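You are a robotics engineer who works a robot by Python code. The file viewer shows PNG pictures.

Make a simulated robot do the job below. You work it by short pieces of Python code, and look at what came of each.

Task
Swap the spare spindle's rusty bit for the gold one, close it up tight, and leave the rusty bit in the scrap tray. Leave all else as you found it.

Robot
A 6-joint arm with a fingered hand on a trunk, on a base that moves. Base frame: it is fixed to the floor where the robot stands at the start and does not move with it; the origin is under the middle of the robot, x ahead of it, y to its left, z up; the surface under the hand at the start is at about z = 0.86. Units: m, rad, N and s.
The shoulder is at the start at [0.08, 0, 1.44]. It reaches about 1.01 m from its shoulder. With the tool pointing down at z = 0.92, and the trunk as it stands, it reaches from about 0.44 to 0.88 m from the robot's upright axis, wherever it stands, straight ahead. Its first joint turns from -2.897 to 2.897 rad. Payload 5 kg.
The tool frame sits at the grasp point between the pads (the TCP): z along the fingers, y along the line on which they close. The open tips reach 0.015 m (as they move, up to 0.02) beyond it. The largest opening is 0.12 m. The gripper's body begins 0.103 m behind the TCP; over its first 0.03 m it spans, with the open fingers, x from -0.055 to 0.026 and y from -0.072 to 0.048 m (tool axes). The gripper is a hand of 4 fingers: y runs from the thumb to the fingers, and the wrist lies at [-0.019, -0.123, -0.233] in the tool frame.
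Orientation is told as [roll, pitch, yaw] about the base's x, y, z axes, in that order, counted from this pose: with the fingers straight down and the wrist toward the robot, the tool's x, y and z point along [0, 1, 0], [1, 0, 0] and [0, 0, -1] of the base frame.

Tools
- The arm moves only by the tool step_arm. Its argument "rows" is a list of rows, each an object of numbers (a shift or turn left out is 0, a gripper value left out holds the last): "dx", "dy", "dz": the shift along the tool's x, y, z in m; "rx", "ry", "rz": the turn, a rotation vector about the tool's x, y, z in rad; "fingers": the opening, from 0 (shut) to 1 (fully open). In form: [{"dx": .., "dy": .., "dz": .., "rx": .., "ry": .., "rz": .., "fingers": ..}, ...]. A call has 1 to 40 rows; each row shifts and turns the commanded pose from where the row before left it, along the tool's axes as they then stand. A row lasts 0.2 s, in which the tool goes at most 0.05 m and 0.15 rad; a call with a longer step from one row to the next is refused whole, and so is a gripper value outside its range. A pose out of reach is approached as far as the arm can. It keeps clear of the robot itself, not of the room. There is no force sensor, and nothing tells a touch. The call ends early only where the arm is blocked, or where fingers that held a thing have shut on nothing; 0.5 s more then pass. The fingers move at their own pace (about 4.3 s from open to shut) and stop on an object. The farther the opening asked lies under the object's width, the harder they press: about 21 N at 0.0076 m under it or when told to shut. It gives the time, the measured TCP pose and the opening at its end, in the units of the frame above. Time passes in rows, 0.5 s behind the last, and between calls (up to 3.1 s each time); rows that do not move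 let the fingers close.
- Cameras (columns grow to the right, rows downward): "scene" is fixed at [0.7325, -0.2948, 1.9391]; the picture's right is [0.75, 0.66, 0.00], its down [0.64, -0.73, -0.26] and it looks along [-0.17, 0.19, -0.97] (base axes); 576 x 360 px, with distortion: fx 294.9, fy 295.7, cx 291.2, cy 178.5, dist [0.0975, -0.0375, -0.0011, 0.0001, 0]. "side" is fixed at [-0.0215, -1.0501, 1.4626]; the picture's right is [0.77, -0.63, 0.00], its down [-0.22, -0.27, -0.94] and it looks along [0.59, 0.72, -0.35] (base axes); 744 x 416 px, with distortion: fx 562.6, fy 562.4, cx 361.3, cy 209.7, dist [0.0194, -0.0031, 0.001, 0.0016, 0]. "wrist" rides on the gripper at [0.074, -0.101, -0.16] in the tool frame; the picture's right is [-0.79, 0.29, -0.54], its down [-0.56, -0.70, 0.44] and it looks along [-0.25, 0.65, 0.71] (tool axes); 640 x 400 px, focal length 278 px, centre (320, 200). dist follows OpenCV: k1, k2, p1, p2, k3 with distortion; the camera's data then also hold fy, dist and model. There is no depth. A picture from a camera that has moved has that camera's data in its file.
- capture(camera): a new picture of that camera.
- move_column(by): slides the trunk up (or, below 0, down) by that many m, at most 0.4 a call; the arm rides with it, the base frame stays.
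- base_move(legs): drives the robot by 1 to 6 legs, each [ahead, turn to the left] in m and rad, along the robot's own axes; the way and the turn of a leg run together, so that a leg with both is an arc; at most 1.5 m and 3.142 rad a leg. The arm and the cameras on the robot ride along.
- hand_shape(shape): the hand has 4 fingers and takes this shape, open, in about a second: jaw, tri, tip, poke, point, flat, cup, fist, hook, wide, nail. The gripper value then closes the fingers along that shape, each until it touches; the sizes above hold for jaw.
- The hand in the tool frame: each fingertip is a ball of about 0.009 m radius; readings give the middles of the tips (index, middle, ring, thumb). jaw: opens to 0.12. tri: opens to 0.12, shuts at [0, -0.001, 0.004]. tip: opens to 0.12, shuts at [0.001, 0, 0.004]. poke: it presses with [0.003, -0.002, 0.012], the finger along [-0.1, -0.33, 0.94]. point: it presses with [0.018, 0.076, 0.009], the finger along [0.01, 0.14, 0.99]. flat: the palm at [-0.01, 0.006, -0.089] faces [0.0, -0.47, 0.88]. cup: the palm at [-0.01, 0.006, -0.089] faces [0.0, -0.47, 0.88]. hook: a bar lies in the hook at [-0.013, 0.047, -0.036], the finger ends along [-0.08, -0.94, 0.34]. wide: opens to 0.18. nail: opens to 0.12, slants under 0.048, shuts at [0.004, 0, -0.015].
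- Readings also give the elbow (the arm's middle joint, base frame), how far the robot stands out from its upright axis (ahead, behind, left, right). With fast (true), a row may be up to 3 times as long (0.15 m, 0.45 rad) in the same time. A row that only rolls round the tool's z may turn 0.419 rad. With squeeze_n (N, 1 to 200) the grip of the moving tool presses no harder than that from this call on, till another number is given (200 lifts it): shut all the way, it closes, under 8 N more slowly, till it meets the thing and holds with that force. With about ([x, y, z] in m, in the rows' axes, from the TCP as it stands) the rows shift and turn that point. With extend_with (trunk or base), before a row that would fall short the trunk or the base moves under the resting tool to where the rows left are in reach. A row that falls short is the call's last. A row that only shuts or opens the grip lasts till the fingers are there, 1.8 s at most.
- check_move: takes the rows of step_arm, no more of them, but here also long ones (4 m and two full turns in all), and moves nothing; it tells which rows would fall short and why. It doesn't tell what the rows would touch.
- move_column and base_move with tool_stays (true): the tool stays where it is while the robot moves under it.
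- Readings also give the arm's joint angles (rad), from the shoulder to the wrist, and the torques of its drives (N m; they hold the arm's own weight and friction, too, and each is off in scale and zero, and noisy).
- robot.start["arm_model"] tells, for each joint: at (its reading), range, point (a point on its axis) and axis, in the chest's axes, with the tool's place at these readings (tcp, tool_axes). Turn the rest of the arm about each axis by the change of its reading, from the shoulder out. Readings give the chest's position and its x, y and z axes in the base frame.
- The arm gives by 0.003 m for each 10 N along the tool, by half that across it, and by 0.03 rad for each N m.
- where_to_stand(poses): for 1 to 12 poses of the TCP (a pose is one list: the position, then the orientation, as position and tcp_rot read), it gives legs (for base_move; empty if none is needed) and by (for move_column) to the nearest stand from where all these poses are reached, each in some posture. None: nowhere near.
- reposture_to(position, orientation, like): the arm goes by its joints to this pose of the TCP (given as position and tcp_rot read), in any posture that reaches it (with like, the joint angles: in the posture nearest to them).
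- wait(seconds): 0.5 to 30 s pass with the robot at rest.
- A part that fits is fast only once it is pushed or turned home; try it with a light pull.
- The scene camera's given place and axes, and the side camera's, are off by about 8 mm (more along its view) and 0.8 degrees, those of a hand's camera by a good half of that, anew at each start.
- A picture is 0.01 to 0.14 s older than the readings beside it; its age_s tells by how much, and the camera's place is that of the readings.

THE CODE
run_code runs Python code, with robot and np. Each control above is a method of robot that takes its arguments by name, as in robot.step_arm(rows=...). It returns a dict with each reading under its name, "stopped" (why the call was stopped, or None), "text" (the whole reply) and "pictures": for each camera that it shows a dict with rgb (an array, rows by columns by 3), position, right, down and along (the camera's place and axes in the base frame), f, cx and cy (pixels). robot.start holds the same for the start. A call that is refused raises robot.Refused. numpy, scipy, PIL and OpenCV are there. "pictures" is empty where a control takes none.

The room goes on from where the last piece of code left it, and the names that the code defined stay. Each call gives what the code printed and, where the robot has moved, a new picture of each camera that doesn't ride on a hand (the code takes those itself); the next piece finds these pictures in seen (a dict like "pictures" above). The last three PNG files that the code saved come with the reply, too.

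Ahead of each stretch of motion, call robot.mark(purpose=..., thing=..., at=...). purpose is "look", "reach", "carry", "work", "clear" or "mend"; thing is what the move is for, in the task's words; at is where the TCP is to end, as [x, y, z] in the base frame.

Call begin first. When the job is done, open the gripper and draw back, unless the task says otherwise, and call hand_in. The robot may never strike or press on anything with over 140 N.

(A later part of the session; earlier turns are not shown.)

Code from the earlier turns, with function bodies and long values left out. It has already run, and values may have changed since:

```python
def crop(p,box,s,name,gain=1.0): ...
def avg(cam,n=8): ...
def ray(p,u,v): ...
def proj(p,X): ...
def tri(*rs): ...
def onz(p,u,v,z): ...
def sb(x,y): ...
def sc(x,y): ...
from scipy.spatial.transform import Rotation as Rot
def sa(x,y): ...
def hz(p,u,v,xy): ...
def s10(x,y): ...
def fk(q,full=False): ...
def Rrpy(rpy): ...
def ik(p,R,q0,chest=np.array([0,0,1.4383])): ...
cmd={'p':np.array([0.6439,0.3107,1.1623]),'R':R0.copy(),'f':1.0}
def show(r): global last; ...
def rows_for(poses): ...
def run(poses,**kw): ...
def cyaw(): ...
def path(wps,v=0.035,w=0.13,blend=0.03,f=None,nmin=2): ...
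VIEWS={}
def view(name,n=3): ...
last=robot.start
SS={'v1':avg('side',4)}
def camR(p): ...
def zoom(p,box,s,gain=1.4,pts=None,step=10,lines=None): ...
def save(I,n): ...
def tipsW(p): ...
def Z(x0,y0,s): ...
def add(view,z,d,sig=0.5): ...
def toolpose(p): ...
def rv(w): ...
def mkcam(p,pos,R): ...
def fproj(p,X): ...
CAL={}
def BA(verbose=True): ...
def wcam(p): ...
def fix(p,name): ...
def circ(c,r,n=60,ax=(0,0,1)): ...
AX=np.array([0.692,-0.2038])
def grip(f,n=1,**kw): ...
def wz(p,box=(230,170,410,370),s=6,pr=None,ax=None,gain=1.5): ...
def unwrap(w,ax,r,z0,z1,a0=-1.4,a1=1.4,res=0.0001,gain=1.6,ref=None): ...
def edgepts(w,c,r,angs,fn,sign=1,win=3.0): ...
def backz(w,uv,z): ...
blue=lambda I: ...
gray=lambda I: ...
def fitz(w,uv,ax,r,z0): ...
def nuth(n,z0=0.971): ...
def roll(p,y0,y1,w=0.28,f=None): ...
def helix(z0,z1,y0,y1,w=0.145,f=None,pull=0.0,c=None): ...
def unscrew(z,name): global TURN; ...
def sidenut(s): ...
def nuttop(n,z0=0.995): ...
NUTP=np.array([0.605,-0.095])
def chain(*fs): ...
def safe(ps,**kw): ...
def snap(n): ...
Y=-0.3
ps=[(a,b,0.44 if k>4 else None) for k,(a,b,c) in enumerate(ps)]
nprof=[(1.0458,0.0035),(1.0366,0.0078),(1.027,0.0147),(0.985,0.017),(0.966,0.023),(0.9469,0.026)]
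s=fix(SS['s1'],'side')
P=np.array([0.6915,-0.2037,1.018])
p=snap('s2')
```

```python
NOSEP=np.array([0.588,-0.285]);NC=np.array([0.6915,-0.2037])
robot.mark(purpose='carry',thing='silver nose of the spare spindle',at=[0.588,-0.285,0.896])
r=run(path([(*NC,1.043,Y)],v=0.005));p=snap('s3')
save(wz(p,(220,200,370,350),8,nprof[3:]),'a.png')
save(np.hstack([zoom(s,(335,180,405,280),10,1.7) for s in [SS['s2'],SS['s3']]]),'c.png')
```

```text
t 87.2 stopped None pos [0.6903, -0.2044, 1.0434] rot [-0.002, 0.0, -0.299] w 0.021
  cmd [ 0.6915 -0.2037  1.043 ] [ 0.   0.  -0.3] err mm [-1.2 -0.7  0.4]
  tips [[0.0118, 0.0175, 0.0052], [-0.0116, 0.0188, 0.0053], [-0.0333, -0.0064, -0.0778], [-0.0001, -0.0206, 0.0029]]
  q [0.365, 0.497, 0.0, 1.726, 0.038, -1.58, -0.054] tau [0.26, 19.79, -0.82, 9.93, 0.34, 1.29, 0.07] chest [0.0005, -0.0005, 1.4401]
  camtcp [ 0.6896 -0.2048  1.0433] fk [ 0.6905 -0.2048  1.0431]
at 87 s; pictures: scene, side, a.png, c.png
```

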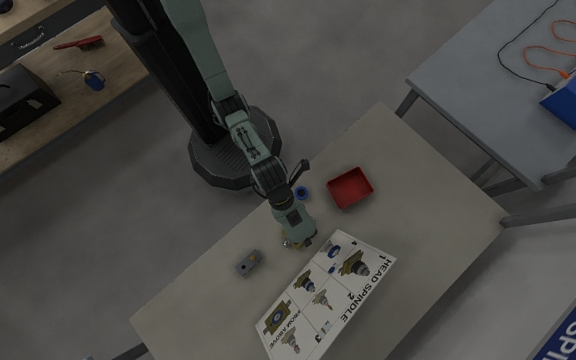

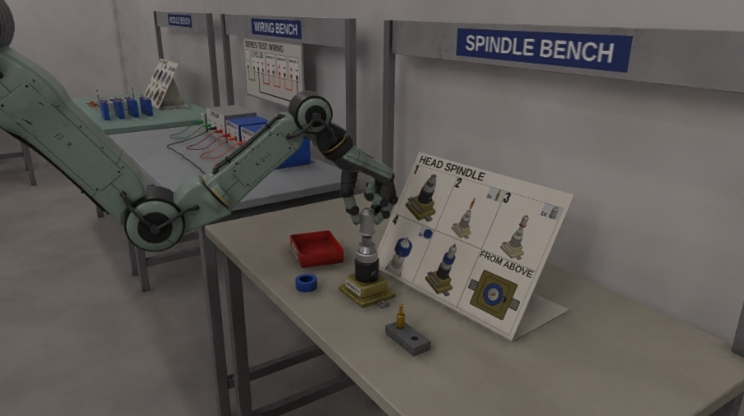

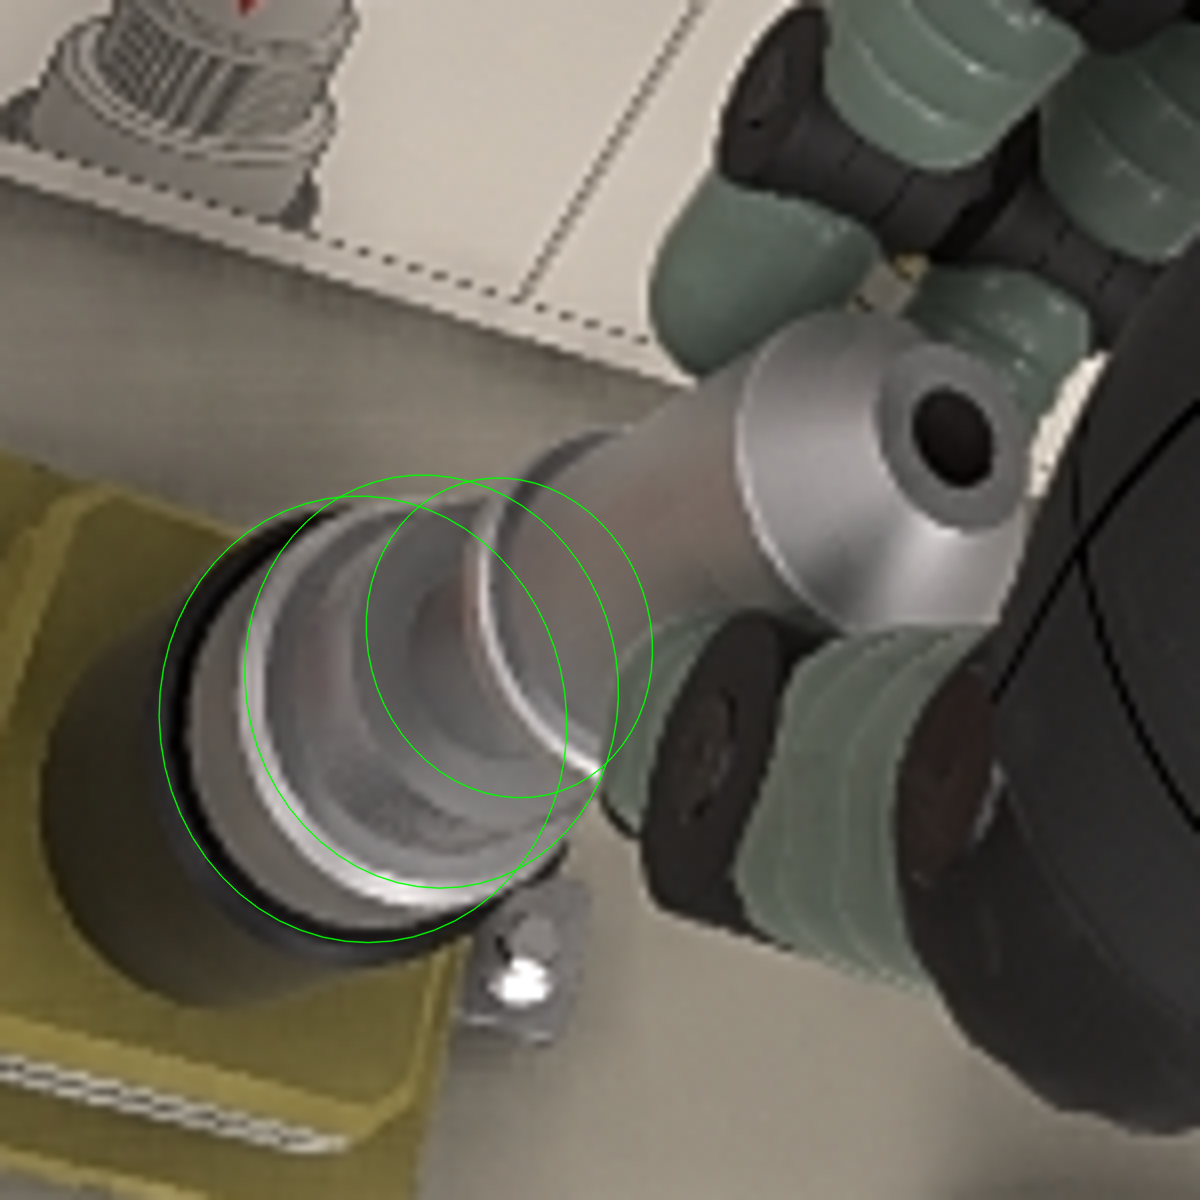

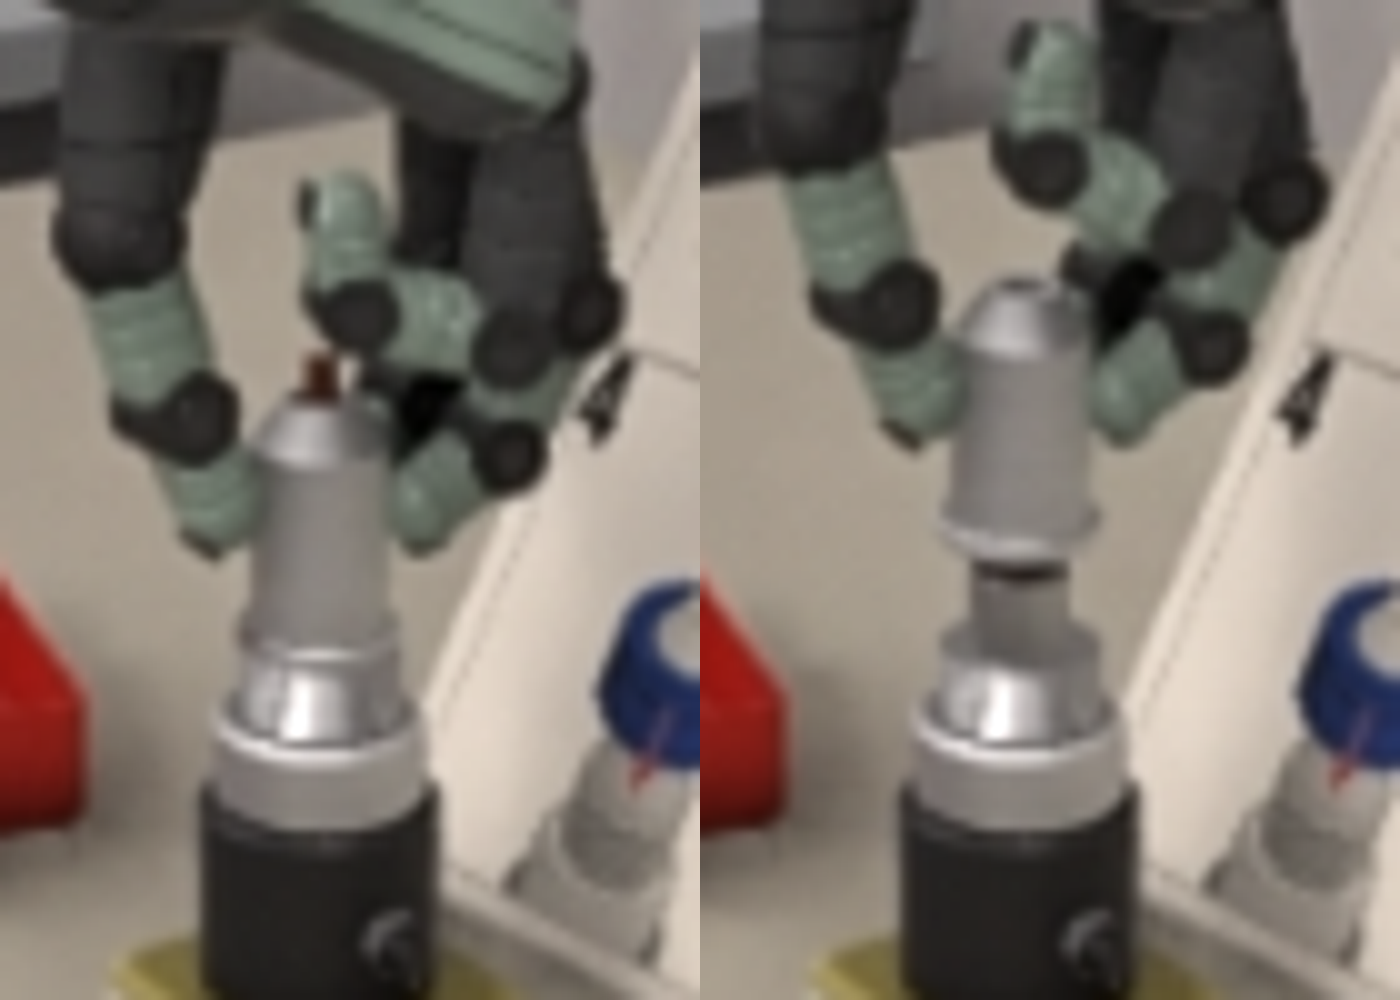

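```python
NU=NC+[0.0012,0.0005]
ps=chain(lambda:path([(*NU,1.085,Y)],v=0.012),lambda:path([(*NU,1.108,Y),(*NOSEP,1.075,Y),(*NOSEP,0.905,Y)],v=0.028,blend=0.02),lambda:path([(*NOSEP,0.8958,Y)],v=0.004))
r=safe(ps);p=snap('s4')
save(zoom(p,(0,0,640,400),2),'a.png')
save(zoom(SS['s4'],(280,190,440,370),6,1.7),'b.png')
```

```text
t 91.8 stopped None pos [0.5866, -0.2861, 0.8975] rot [0.0, -0.002, -0.298] w 0.0214
  cmd [ 0.588  -0.285   0.8958] [ 0.   0.  -0.3] err mm [-1.4 -1.1  1.7]
  tips [[0.0112, 0.0169, 0.0048], [-0.0107, 0.0195, 0.0035], [-0.0329, -0.0048, -0.0785], [0.0011, -0.0219, 0.0028]]
  q [0.609, 0.241, 0.0, 1.669, 0.192, -1.29, -0.305] tau [0.16, 13.92, -1.09, 9.21, 0.68, 1.24, 0.08] chest [-0.0001, -0.0004, 1.4402]
  camtcp [ 0.5866 -0.2882  0.8959] fk [ 0.5876 -0.2864  0.8981]
at 92 s; pictures: scene, side, a.png, b.png
```

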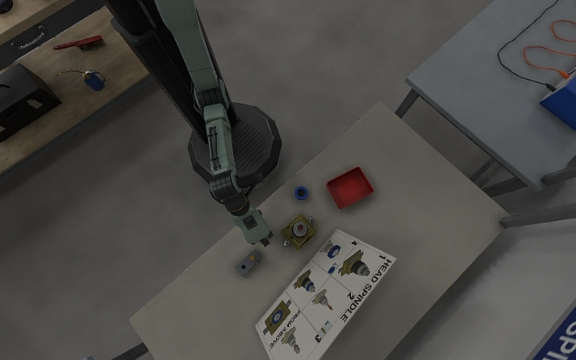

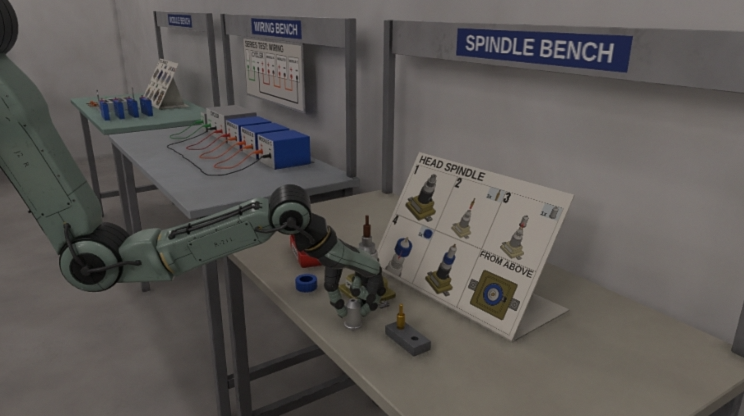

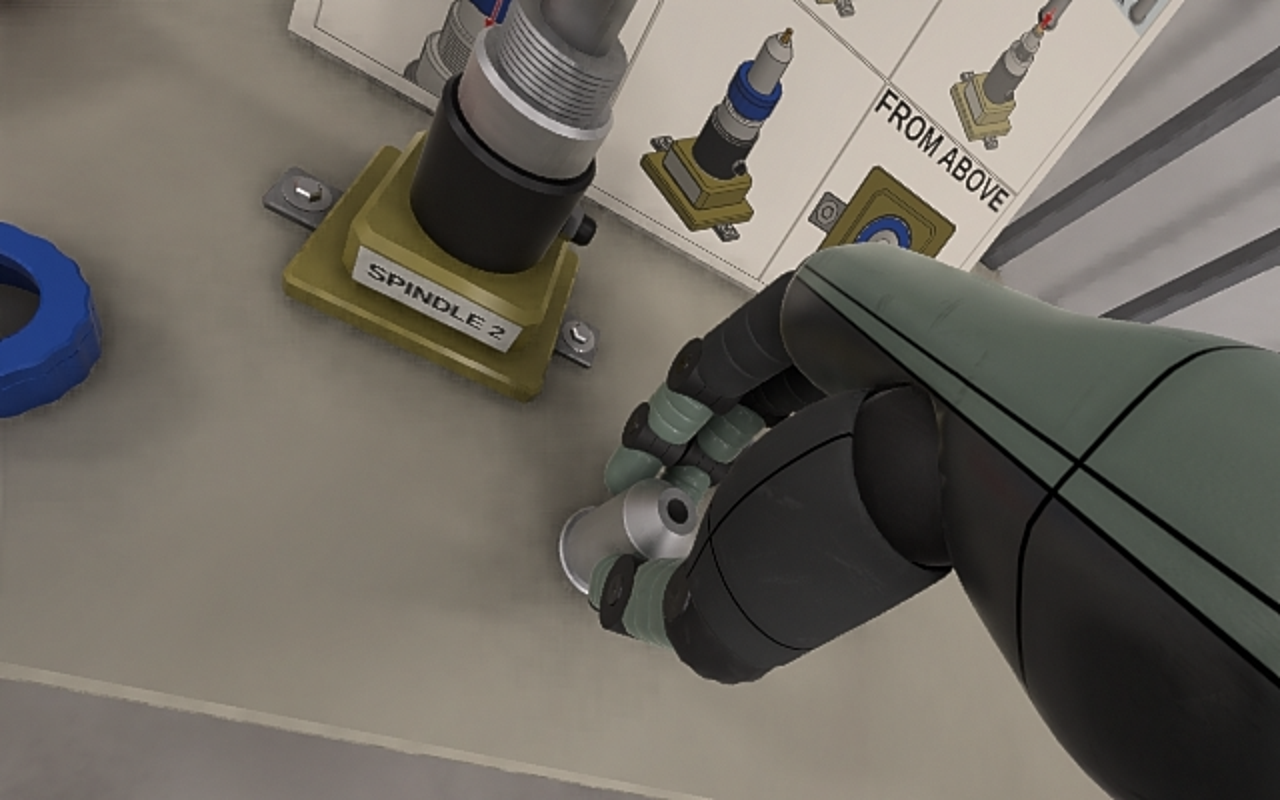

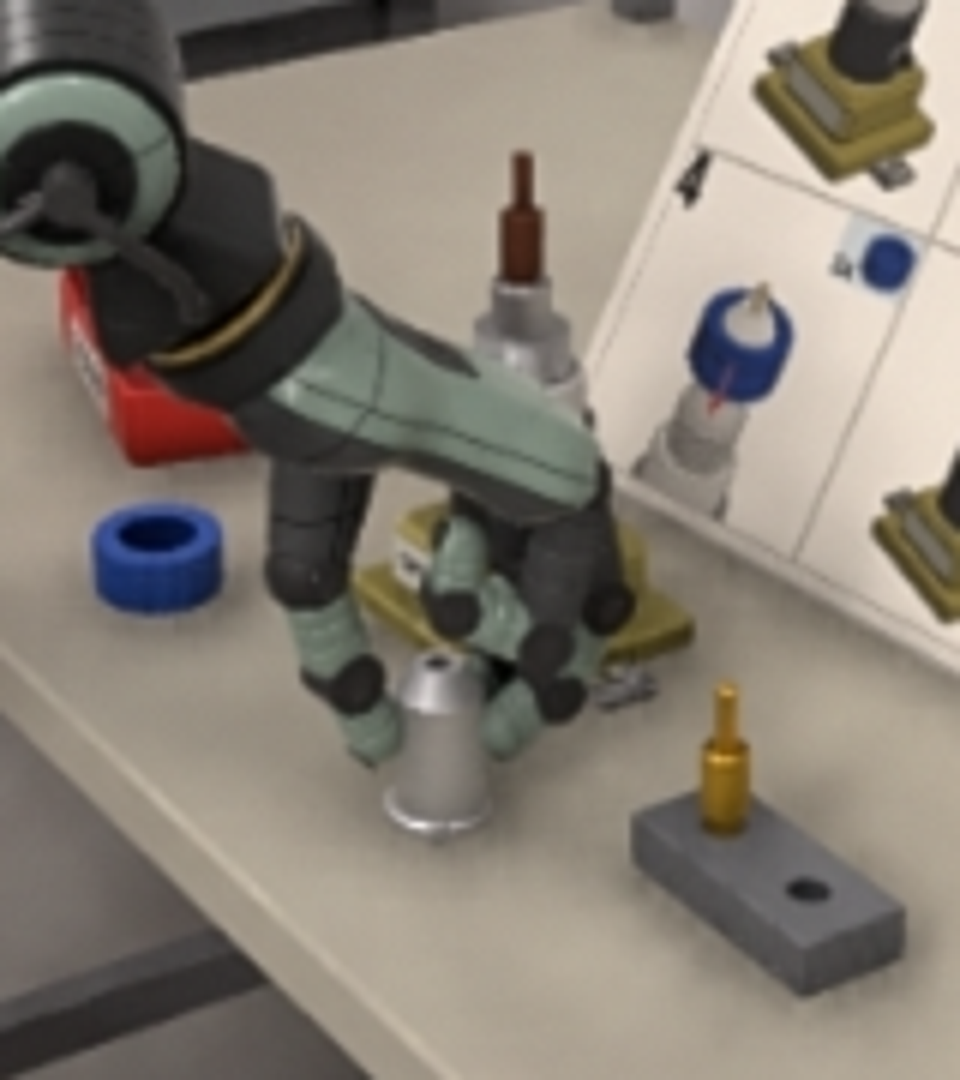

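```python
sd=CAL['cams']['side'];z6=Z(280,190,6)
for n,uv in [('tip',(522,155)),('shoulder',(522,209)),('socket',(522,277))]: print(n,hz(sd,*z6(*uv),AX))
GP=np.array([0.6341,-0.3754])
for n,uv in [('tip',(727,687)),('shoulder',(726,749)),('socket',(724,823))]: print(n,hz(sd,*z6(*uv),GP))
r=run([(np.r_[NOSEP,0.8935],cmd['R'],None)]);snap('s5')
robot.mark(purpose='clear',thing='silver nose of the spare spindle',at=[0.588,-0.285,0.895])
r=grip(0.36);snap('s6')
save(np.hstack([wz(VIEWS[n],(260,200,370,320),5) for n in ['s4','s5','s6']]),'c.png')
robot.mark(purpose='reach',thing='rusty bit',at=[0.690,-0.203,1.021])
BC=AX-0.0015*np.array([np.cos(Y),np.sin(Y)])
ps=path([(*NOSEP,0.97,Y),(0.60,-0.275,1.082,Y),(*(BC-[0.001,0.0005]),1.082,Y),(*(BC-[0.001,0.0005]),1.021,Y)],v=0.03,blend=0.025)
ps=[(a,b,0.30 if k>4 else None) for k,(a,b,c) in enumerate(ps)]
r=safe(ps);p=snap('b1')
bprof=[(1.046,0.0035),(1.027,0.0075),(1.0,0.0075),(1.0,0.0105),(0.982,0.017),(0.966,0.023),(0.9469,0.026)]
save(wz(p,(240,200,370,330),8,bprof),'a.png')
s=fix(SS['b1'],'side');save(zoom(s,(290,170,430,340),6,1.7,pts=fproj(s,tipsW(p))),'b.png')
```

```text
tip [ 0.692  -0.2038  1.0462]
shoulder [ 0.6921 -0.2039  1.0259]
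socket [ 0.6922 -0.204   1.    ]
tip [ 0.6336 -0.3749  0.9315]
shoulder [ 0.6338 -0.3751  0.9093]
socket [ 0.6338 -0.3751  0.8824]
t 92.2 stopped None pos [0.5867, -0.2861, 0.8971] rot [0.0, -0.004, -0.298] w 0.0215
  cmd [ 0.588  -0.285   0.8935] [ 0.   0.  -0.3] err mm [-1.3 -1.1  3.6]
  tips [[0.0112, 0.0169, 0.0048], [-0.011, 0.0174, 0.0036], [-0.0329, -0.0048, -0.0785], [0.0011, -0.0219, 0.0028]]
  q [0.609, 0.241, 0.0, 1.665, 0.192, -1.286, -0.305] tau [0.63, 12.62, -0.72, 7.57, 0.37, 0.84, -0.01] chest [-0.0008, -0.0007, 1.4396]
  camtcp [ 0.5876 -0.2866  0.8975] fk [ 0.5871 -0.2869  0.8962]
t 93.7 stopped None pos [0.5874, -0.2869, 0.8941] rot [0.0, -0.001, -0.298] w 0.0434
  cmd [ 0.588  -0.285   0.8935] [ 0.   0.  -0.3] err mm [-0.6 -1.9  0.6]
  tips [[0.0111, 0.031, 0.0049], [-0.0126, 0.0308, 0.0054], [-0.0329, -0.0085, -0.0677], [-0.0002, -0.032, 0.0034]]
  q [0.609, 0.239, 0.0, 1.662, 0.192, -1.283, -0.307] tau [-0.08, 15.98, -1.05, 9.87, 0.56, 1.25, 0.1] chest [0.0003, -0.0004, 1.4386]
  camtcp [ 0.587  -0.2868  0.8934] fk [ 0.5874 -0.2862  0.893 ]
t 96.8 stopped None pos [0.6879, -0.2023, 1.0217] rot [-0.004, 0.002, -0.3] w 0.0358
  cmd [ 0.6896 -0.2039  1.021 ] [ 0.   0.  -0.3] err mm [-1.667   1.5567  0.7   ]
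  tips [[0.0123, 0.0265, 0.0037], [-0.0112, 0.0274, 0.005], [-0.0325, -0.0081, -0.0653], [0.0, -0.0281, 0.0035]]
  q [0.363, 0.466, 0.0, 1.707, 0.038, -1.529, -0.054] tau [0.74, 19.89, -0.99, 9.7, 0.28, 1.44, 0.06] chest [0.0007, -0.0003, 1.4386]
  camtcp [ 0.6885 -0.2026  1.02  ] fk [ 0.6893 -0.2027  1.02  ]
at 97 s; pictures: scene, side, c.png, a.png, b.png
```

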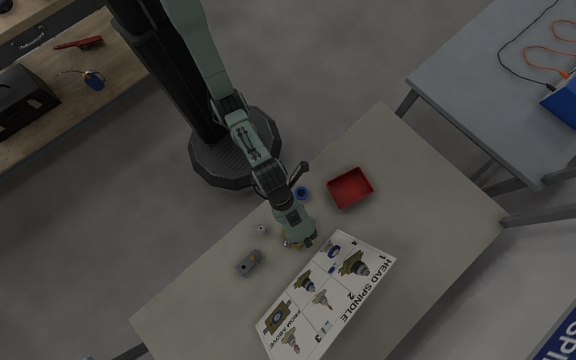

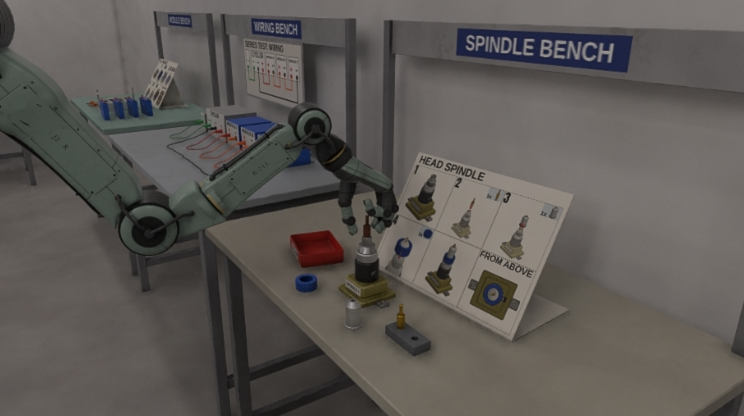

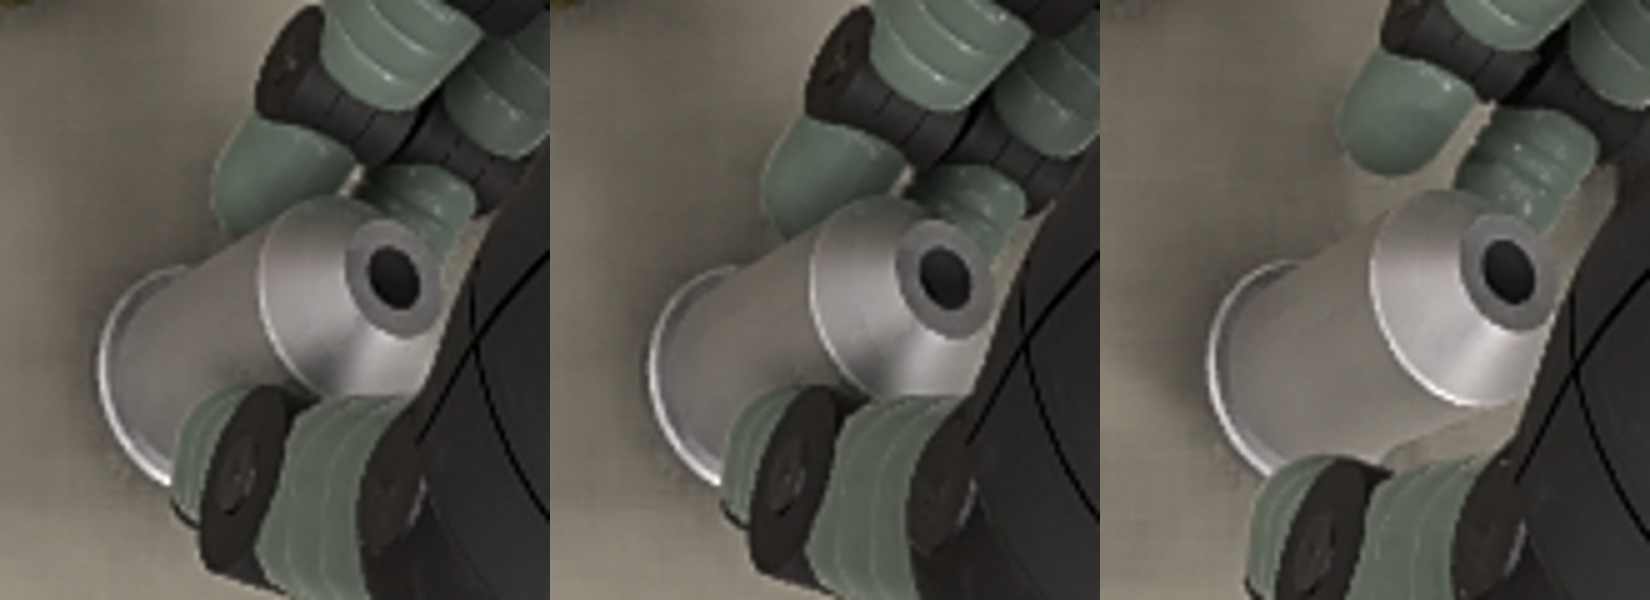

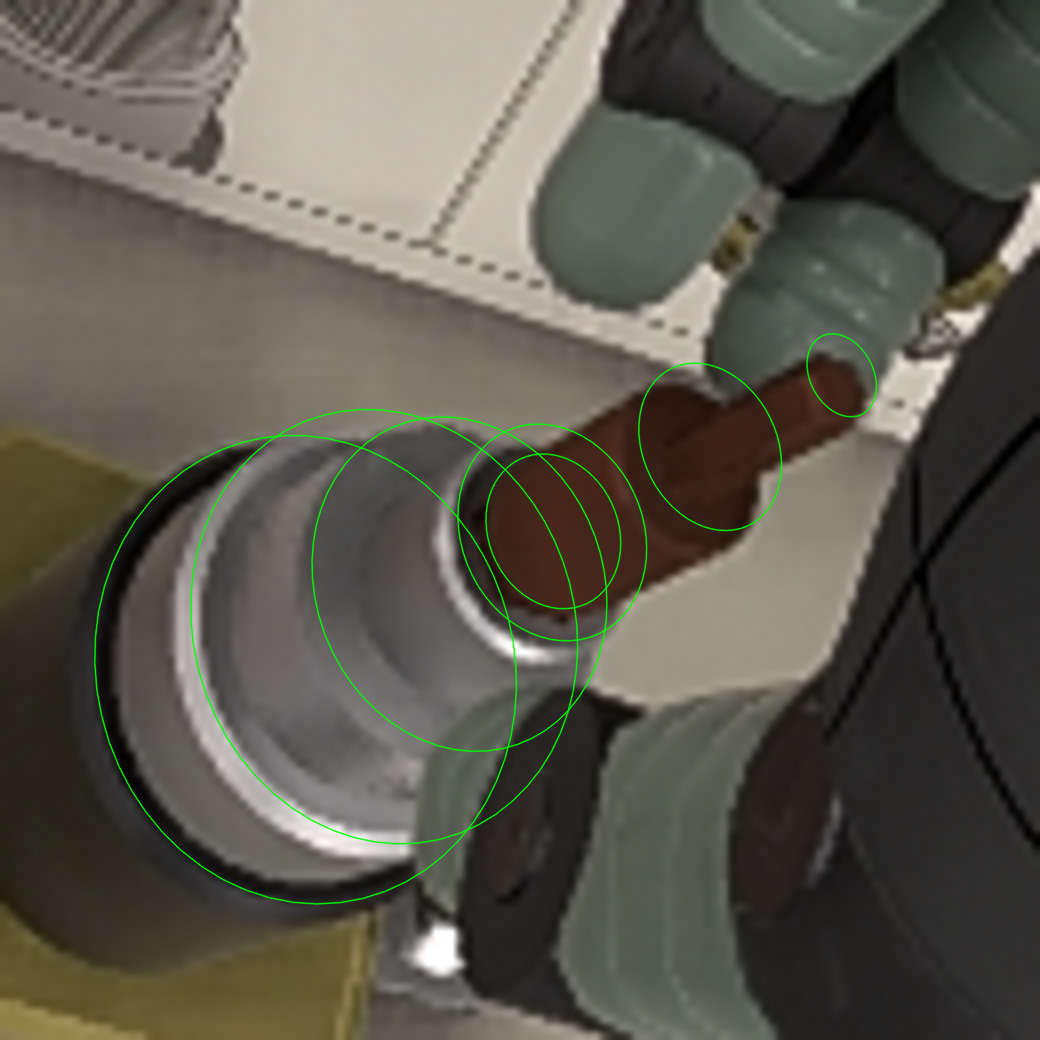

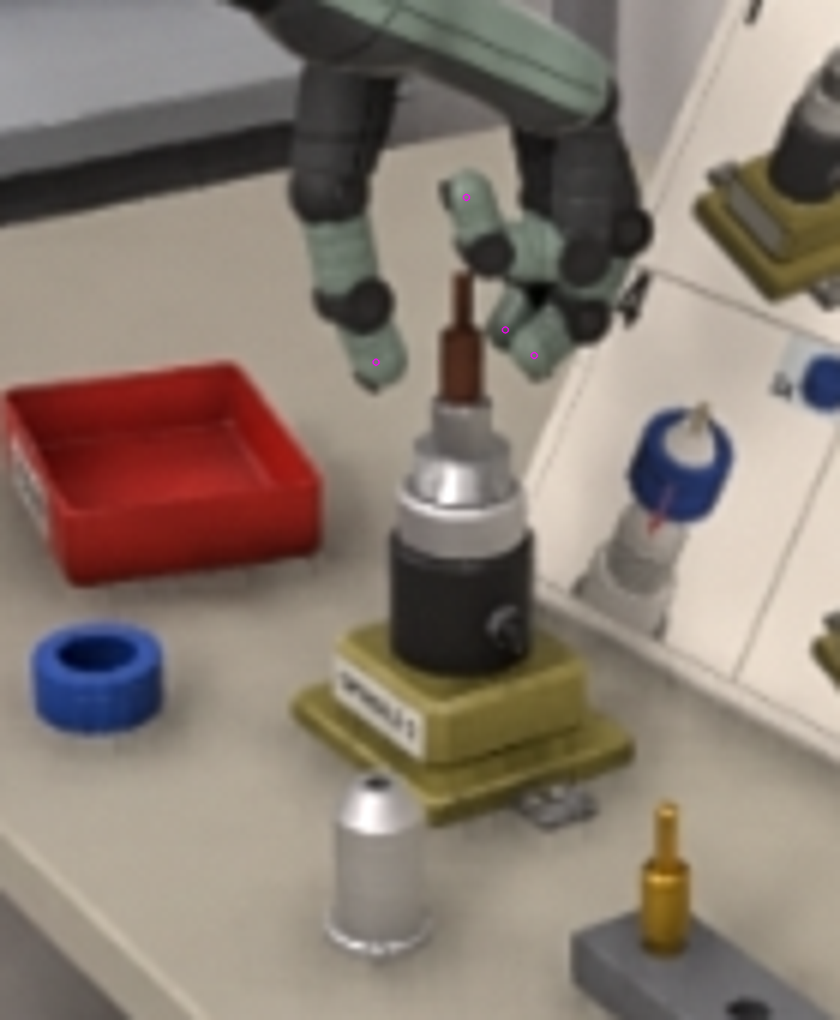

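```python
cmd['p']=np.array([0.689,-0.2028,1.0213])
P=np.array([0.6903,-0.2033,1.020])
r=run([(P,cmd['R'],0.2),(P,cmd['R'],0.0)],squeeze_n=10);p=snap('b2')
save(wz(p,(240,200,370,330),8,bprof),'a.png')
save(np.hstack([zoom(s,(335,190,405,280),10,1.7) for s in [SS['b1'],SS['b2']]]),'c.png')
```

```text
t 98.8 stopped None pos [0.6891, -0.2042, 1.0202] rot [-0.004, 0.0, -0.3] w 0.0067
  cmd [ 0.6903 -0.2033  1.02  ] [ 0.   0.  -0.3] err mm [-1.2 -0.9  0.2]
  tips [[0.011, 0.0143, 0.0038], [-0.0121, 0.0114, 0.0059], [-0.0329, -0.0091, -0.07], [0.0001, -0.0118, 0.0037]]
  q [0.367, 0.468, 0.0, 1.7, 0.04, -1.524, -0.058] tau [0.0, 20.01, -1.19, 9.38, 0.35, 1.67, 0.14] chest [0.0002, -0.0004, 1.4386]
  camtcp [ 0.6894 -0.2046  1.0196] fk [ 0.6895 -0.2054  1.0189]
at 99 s; pictures: scene, side, a.png, c.png
```

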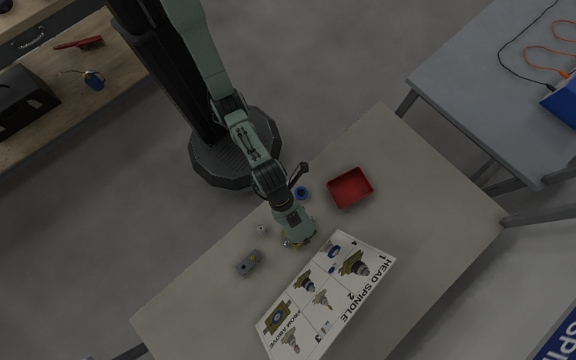

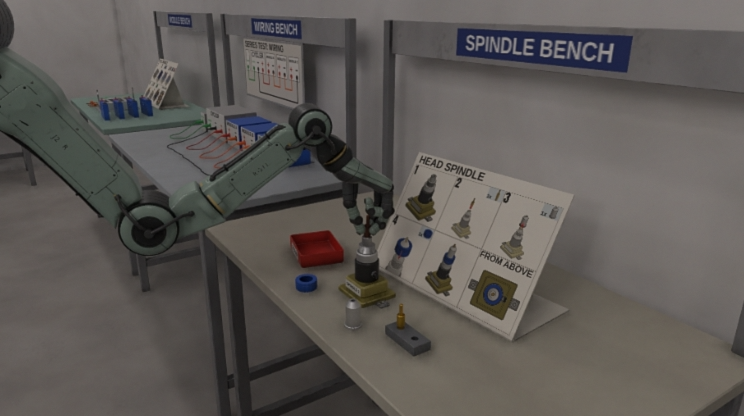

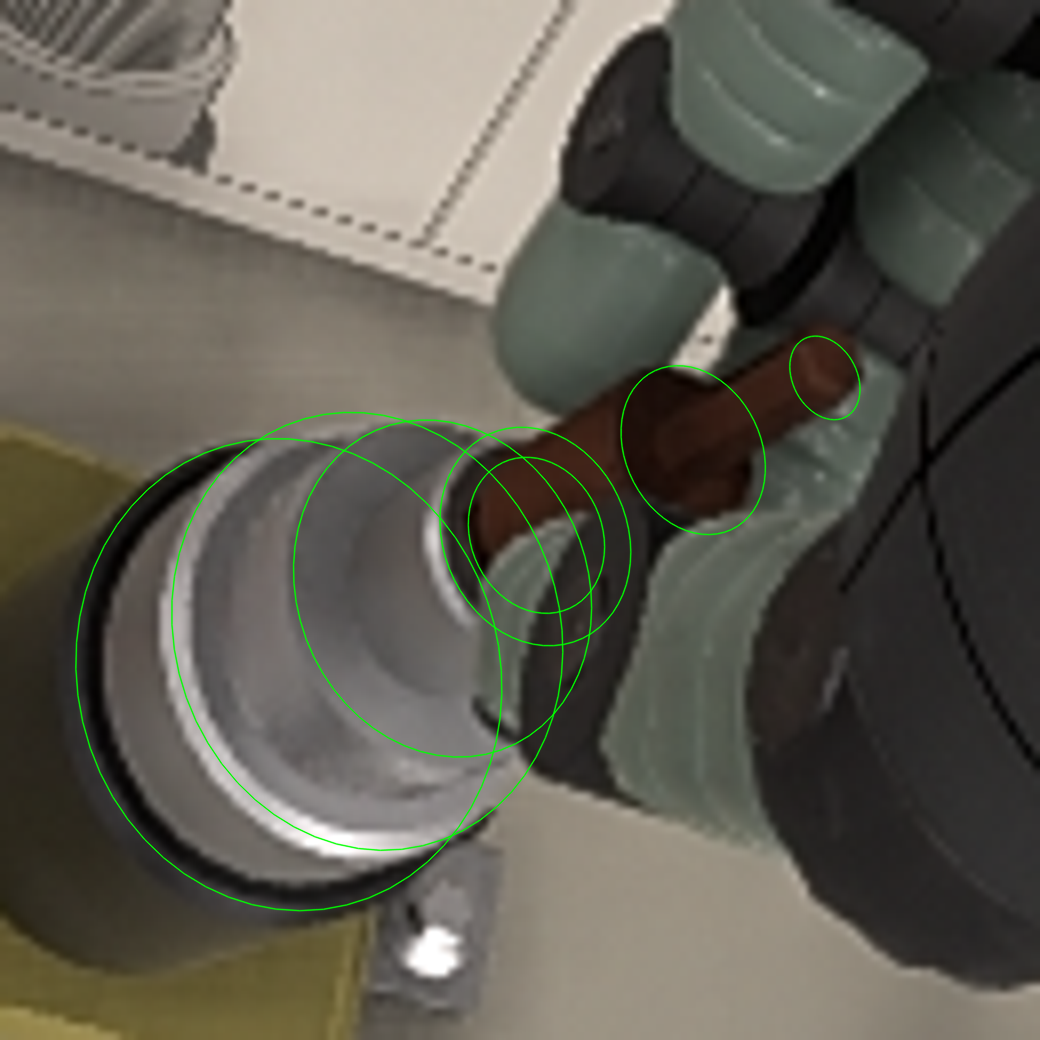

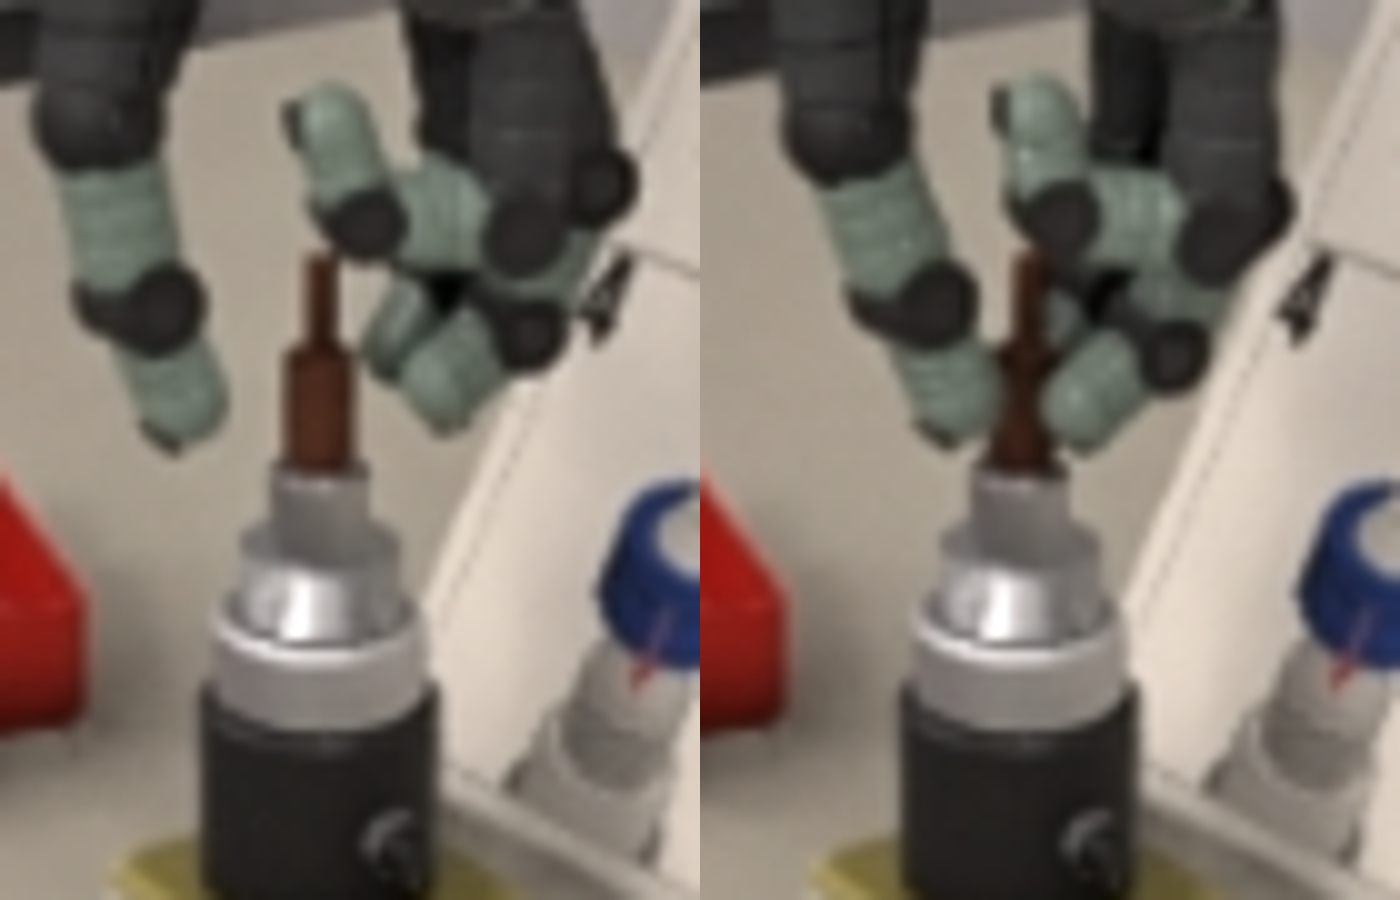

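```python
TRAY=np.array([0.725,0.035])
robot.mark(purpose='carry',thing='rusty bit',at=[0.725,0.035,0.90])
r=run(path([(0.6912,-0.2030,1.062,Y)],v=0.008));p=snap('b3')
save(wz(p,(240,210,360,330),9,bprof[3:]),'a.png')
save(np.hstack([zoom(s,(335,175,405,275),10,1.7) for s in [SS['b2'],SS['b3']]]),'c.png')
```

```text
t 100.6 stopped None pos [0.6909, -0.2048, 1.062] rot [-0.002, -0.002, -0.3] w 0.0051
  cmd [ 0.6912 -0.203   1.062 ] [ 0.   0.  -0.3] err mm [-0.3 -1.8  0. ]
  tips [[0.0117, 0.0147, 0.0046], [-0.0113, 0.0096, 0.005], [-0.0343, -0.0033, -0.0774], [0.0001, -0.0118, 0.0037]]
  q [0.365, 0.522, 0.0, 1.745, 0.038, -1.621, -0.052] tau [0.36, 20.71, -1.36, 8.79, 0.36, 1.36, 0.13] chest [0.0004, -0.0004, 1.4386]
  camtcp [ 0.6905 -0.2055  1.0612] fk [ 0.6915 -0.2051  1.0606]
at 101 s; pictures: scene, side, a.png, c.png
```

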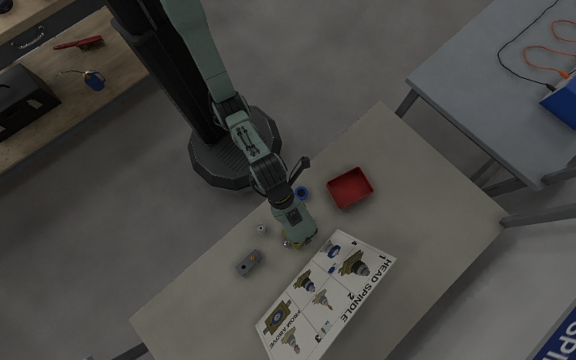

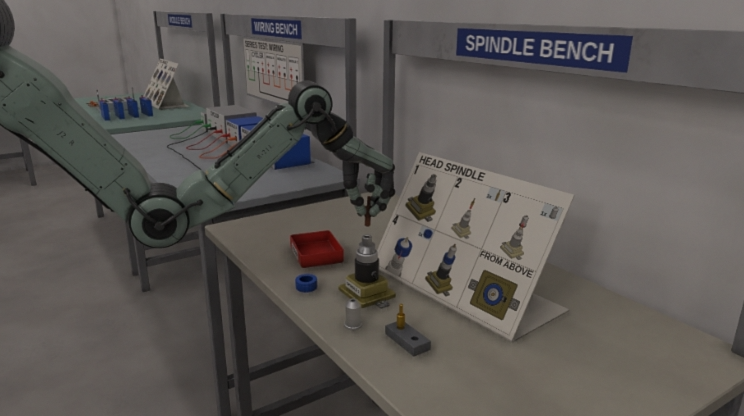

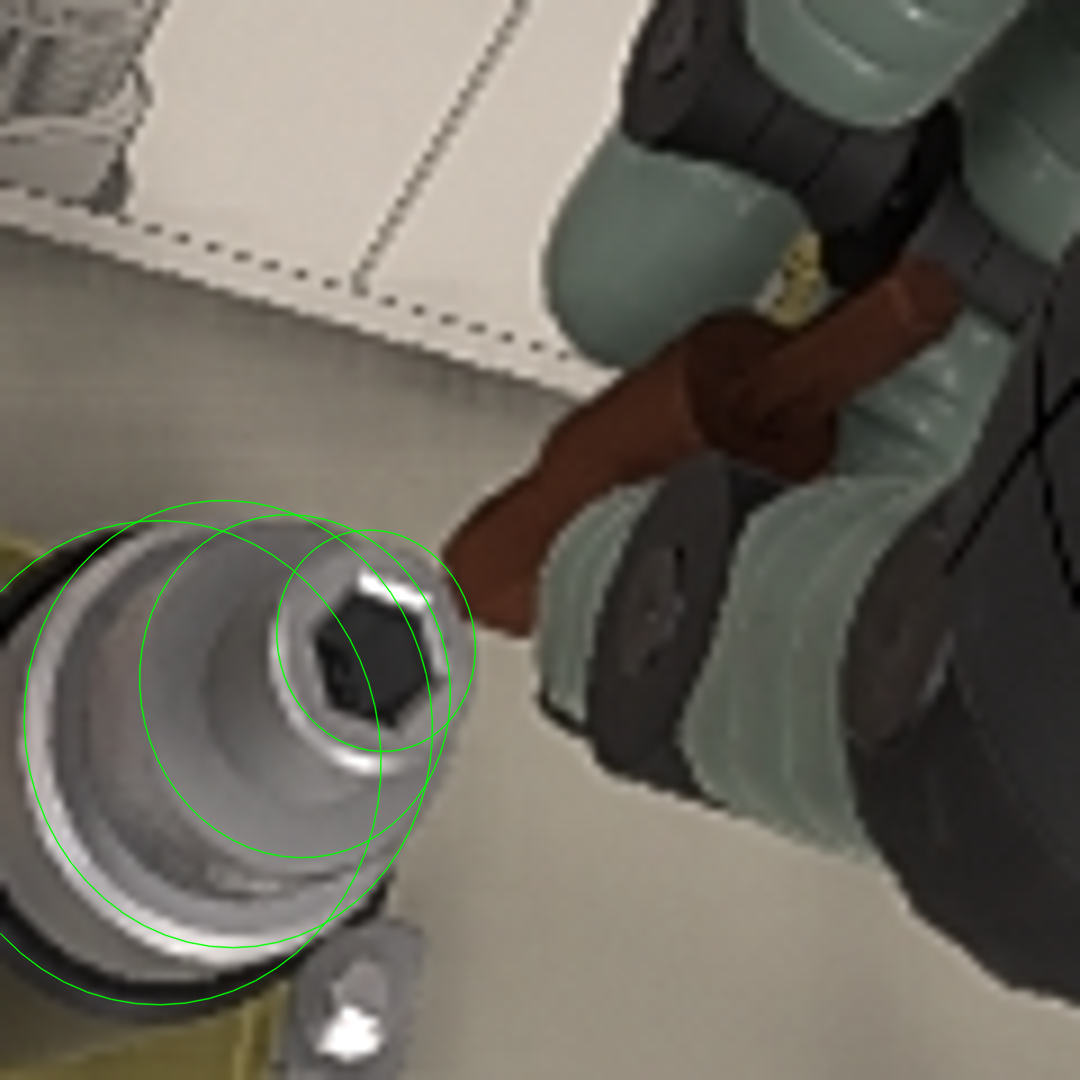

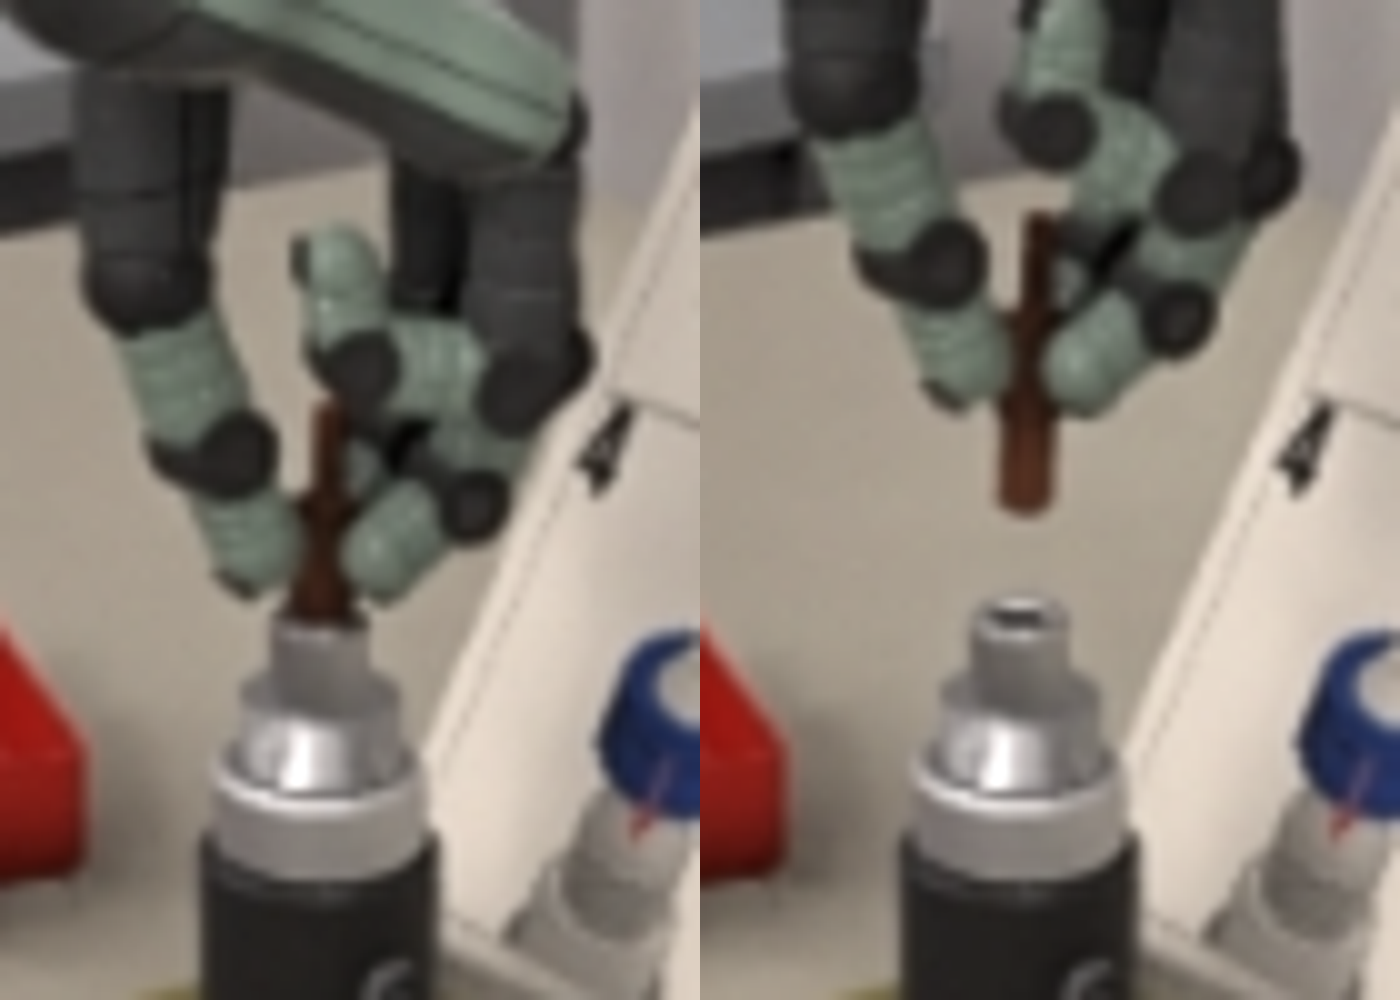

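```python
w=wcam(VIEWS['b3']);z9=Z(240,210,9)
H=backz(w,np.array([z9(*a) for a in [(357,597),(414,612),(434,680),(391,733),(327,714),(313,645)]]),0.998)
c=H.mean(0);d=H-c;an=np.arctan2(d[:,1],d[:,0]);print(c,np.linalg.norm(d,axis=1),np.degrees(an),np.degrees(np.angle(np.exp(6j*an).sum())/6))
def pathR(wps,v=0.035,w=0.13,blend=0.03,f=None,nmin=2):
    Rs=cmd['R']
    P=[np.r_[cmd['p'],0,0,0]]+[np.r_[a,Rot.from_matrix(R@Rs.T).as_rotvec()] for a,R in wps]
    pts=[P[0]]
    for i in range(1,len(P)-1):
        a,b,c=P[i-1],P[i],P[i+1]
        la=np.linalg.norm((b-a)[:3])+1e-9;lc=np.linalg.norm((c-b)[:3])+1e-9
        s=b+(a-b)*min(0.5,blend/la);e=b+(c-b)*min(0.5,blend/lc)
        for t in np.linspace(0,1,12): pts.append((1-t)**2*s+2*t*(1-t)*b+t*t*e)
    pts.append(P[-1]);pts=np.array(pts)
    d=np.diff(pts,axis=0);c=np.maximum(np.linalg.norm(d[:,:3],axis=1)/v,np.linalg.norm(d[:,3:],axis=1)/w)
    s=np.r_[0,np.cumsum(c)];n=max(nmin,int(np.ceil(s[-1]+1.0)))
    sp=np.ones(n)
    if n>2: sp[0]=sp[-1]=0.5
    out=[]
    for x in np.cumsum(sp)/sp.sum()*s[-1]:
        a=np.array([np.interp(x,s,pts[:,j]) for j in range(6)]);out.append((a[:3],rv(a[3:])@Rs,f))
    return out
RY=Rrpy([0,0,Y]);Rt0=Rrpy([0,0,-0.36]);RT=Rt0@rv([0,-0.7,0]);dirT=Rt0[:,0]
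print('hand leans toward',-RT[:,2])
TP=np.array([0.726,0.035,0])-0.012*dirT-0.004*Rt0[:,1]
ps=chain(lambda:pathR([((0.695,-0.15,1.065),Rt0@rv([0,-0.12,0])),((TP[0],TP[1],0.99),Rt0@rv([0,-0.62,0])),((TP[0],TP[1],0.912),RT)],v=0.033,blend=0.04),lambda:pathR([((TP[0],TP[1],0.899),RT)],v=0.007))
r=safe(ps);p=snap('t1')
save(zoom(p,(160,100,480,400),4),'a.png')
save(zoom(SS['t1'],(260,170,380,290),8,1.7),'b.png')
```

```text
[ 0.6902 -0.2045  0.998 ] [0.0065 0.0068 0.0066 0.0067 0.007  0.0064] [  22.7302  -33.0105  -93.3153 -156.5771  143.7366   85.6624] 24.870534076271046
hand leans toward [0.2269 0.6029 0.7648]
t 103.7 stopped None pos [0.7182, 0.0247, 0.8991] rot [-0.697, 0.002, -0.355] w 0.0066
  cmd [0.718  0.0252 0.899 ] [-0.7   0.   -0.36] err mm [ 0.1709 -0.4783  0.1   ]
  tips [[0.0114, 0.014, 0.0044], [-0.0113, 0.0096, 0.005], [-0.0343, -0.0033, -0.0774], [-0.0002, -0.0112, 0.0029]]
  q [-0.328, 0.597, 0.0, 0.984, -0.901, -1.435, 0.501] tau [0.1, 21.44, -1.24, 9.34, -1.57, 0.18, 0.07] chest [0.0004, -0.0002, 1.4386]
  camtcp [0.7172 0.024  0.8996] fk [0.7174 0.0244 0.8973]
at 104 s; pictures: scene, side, a.png, b.png
```

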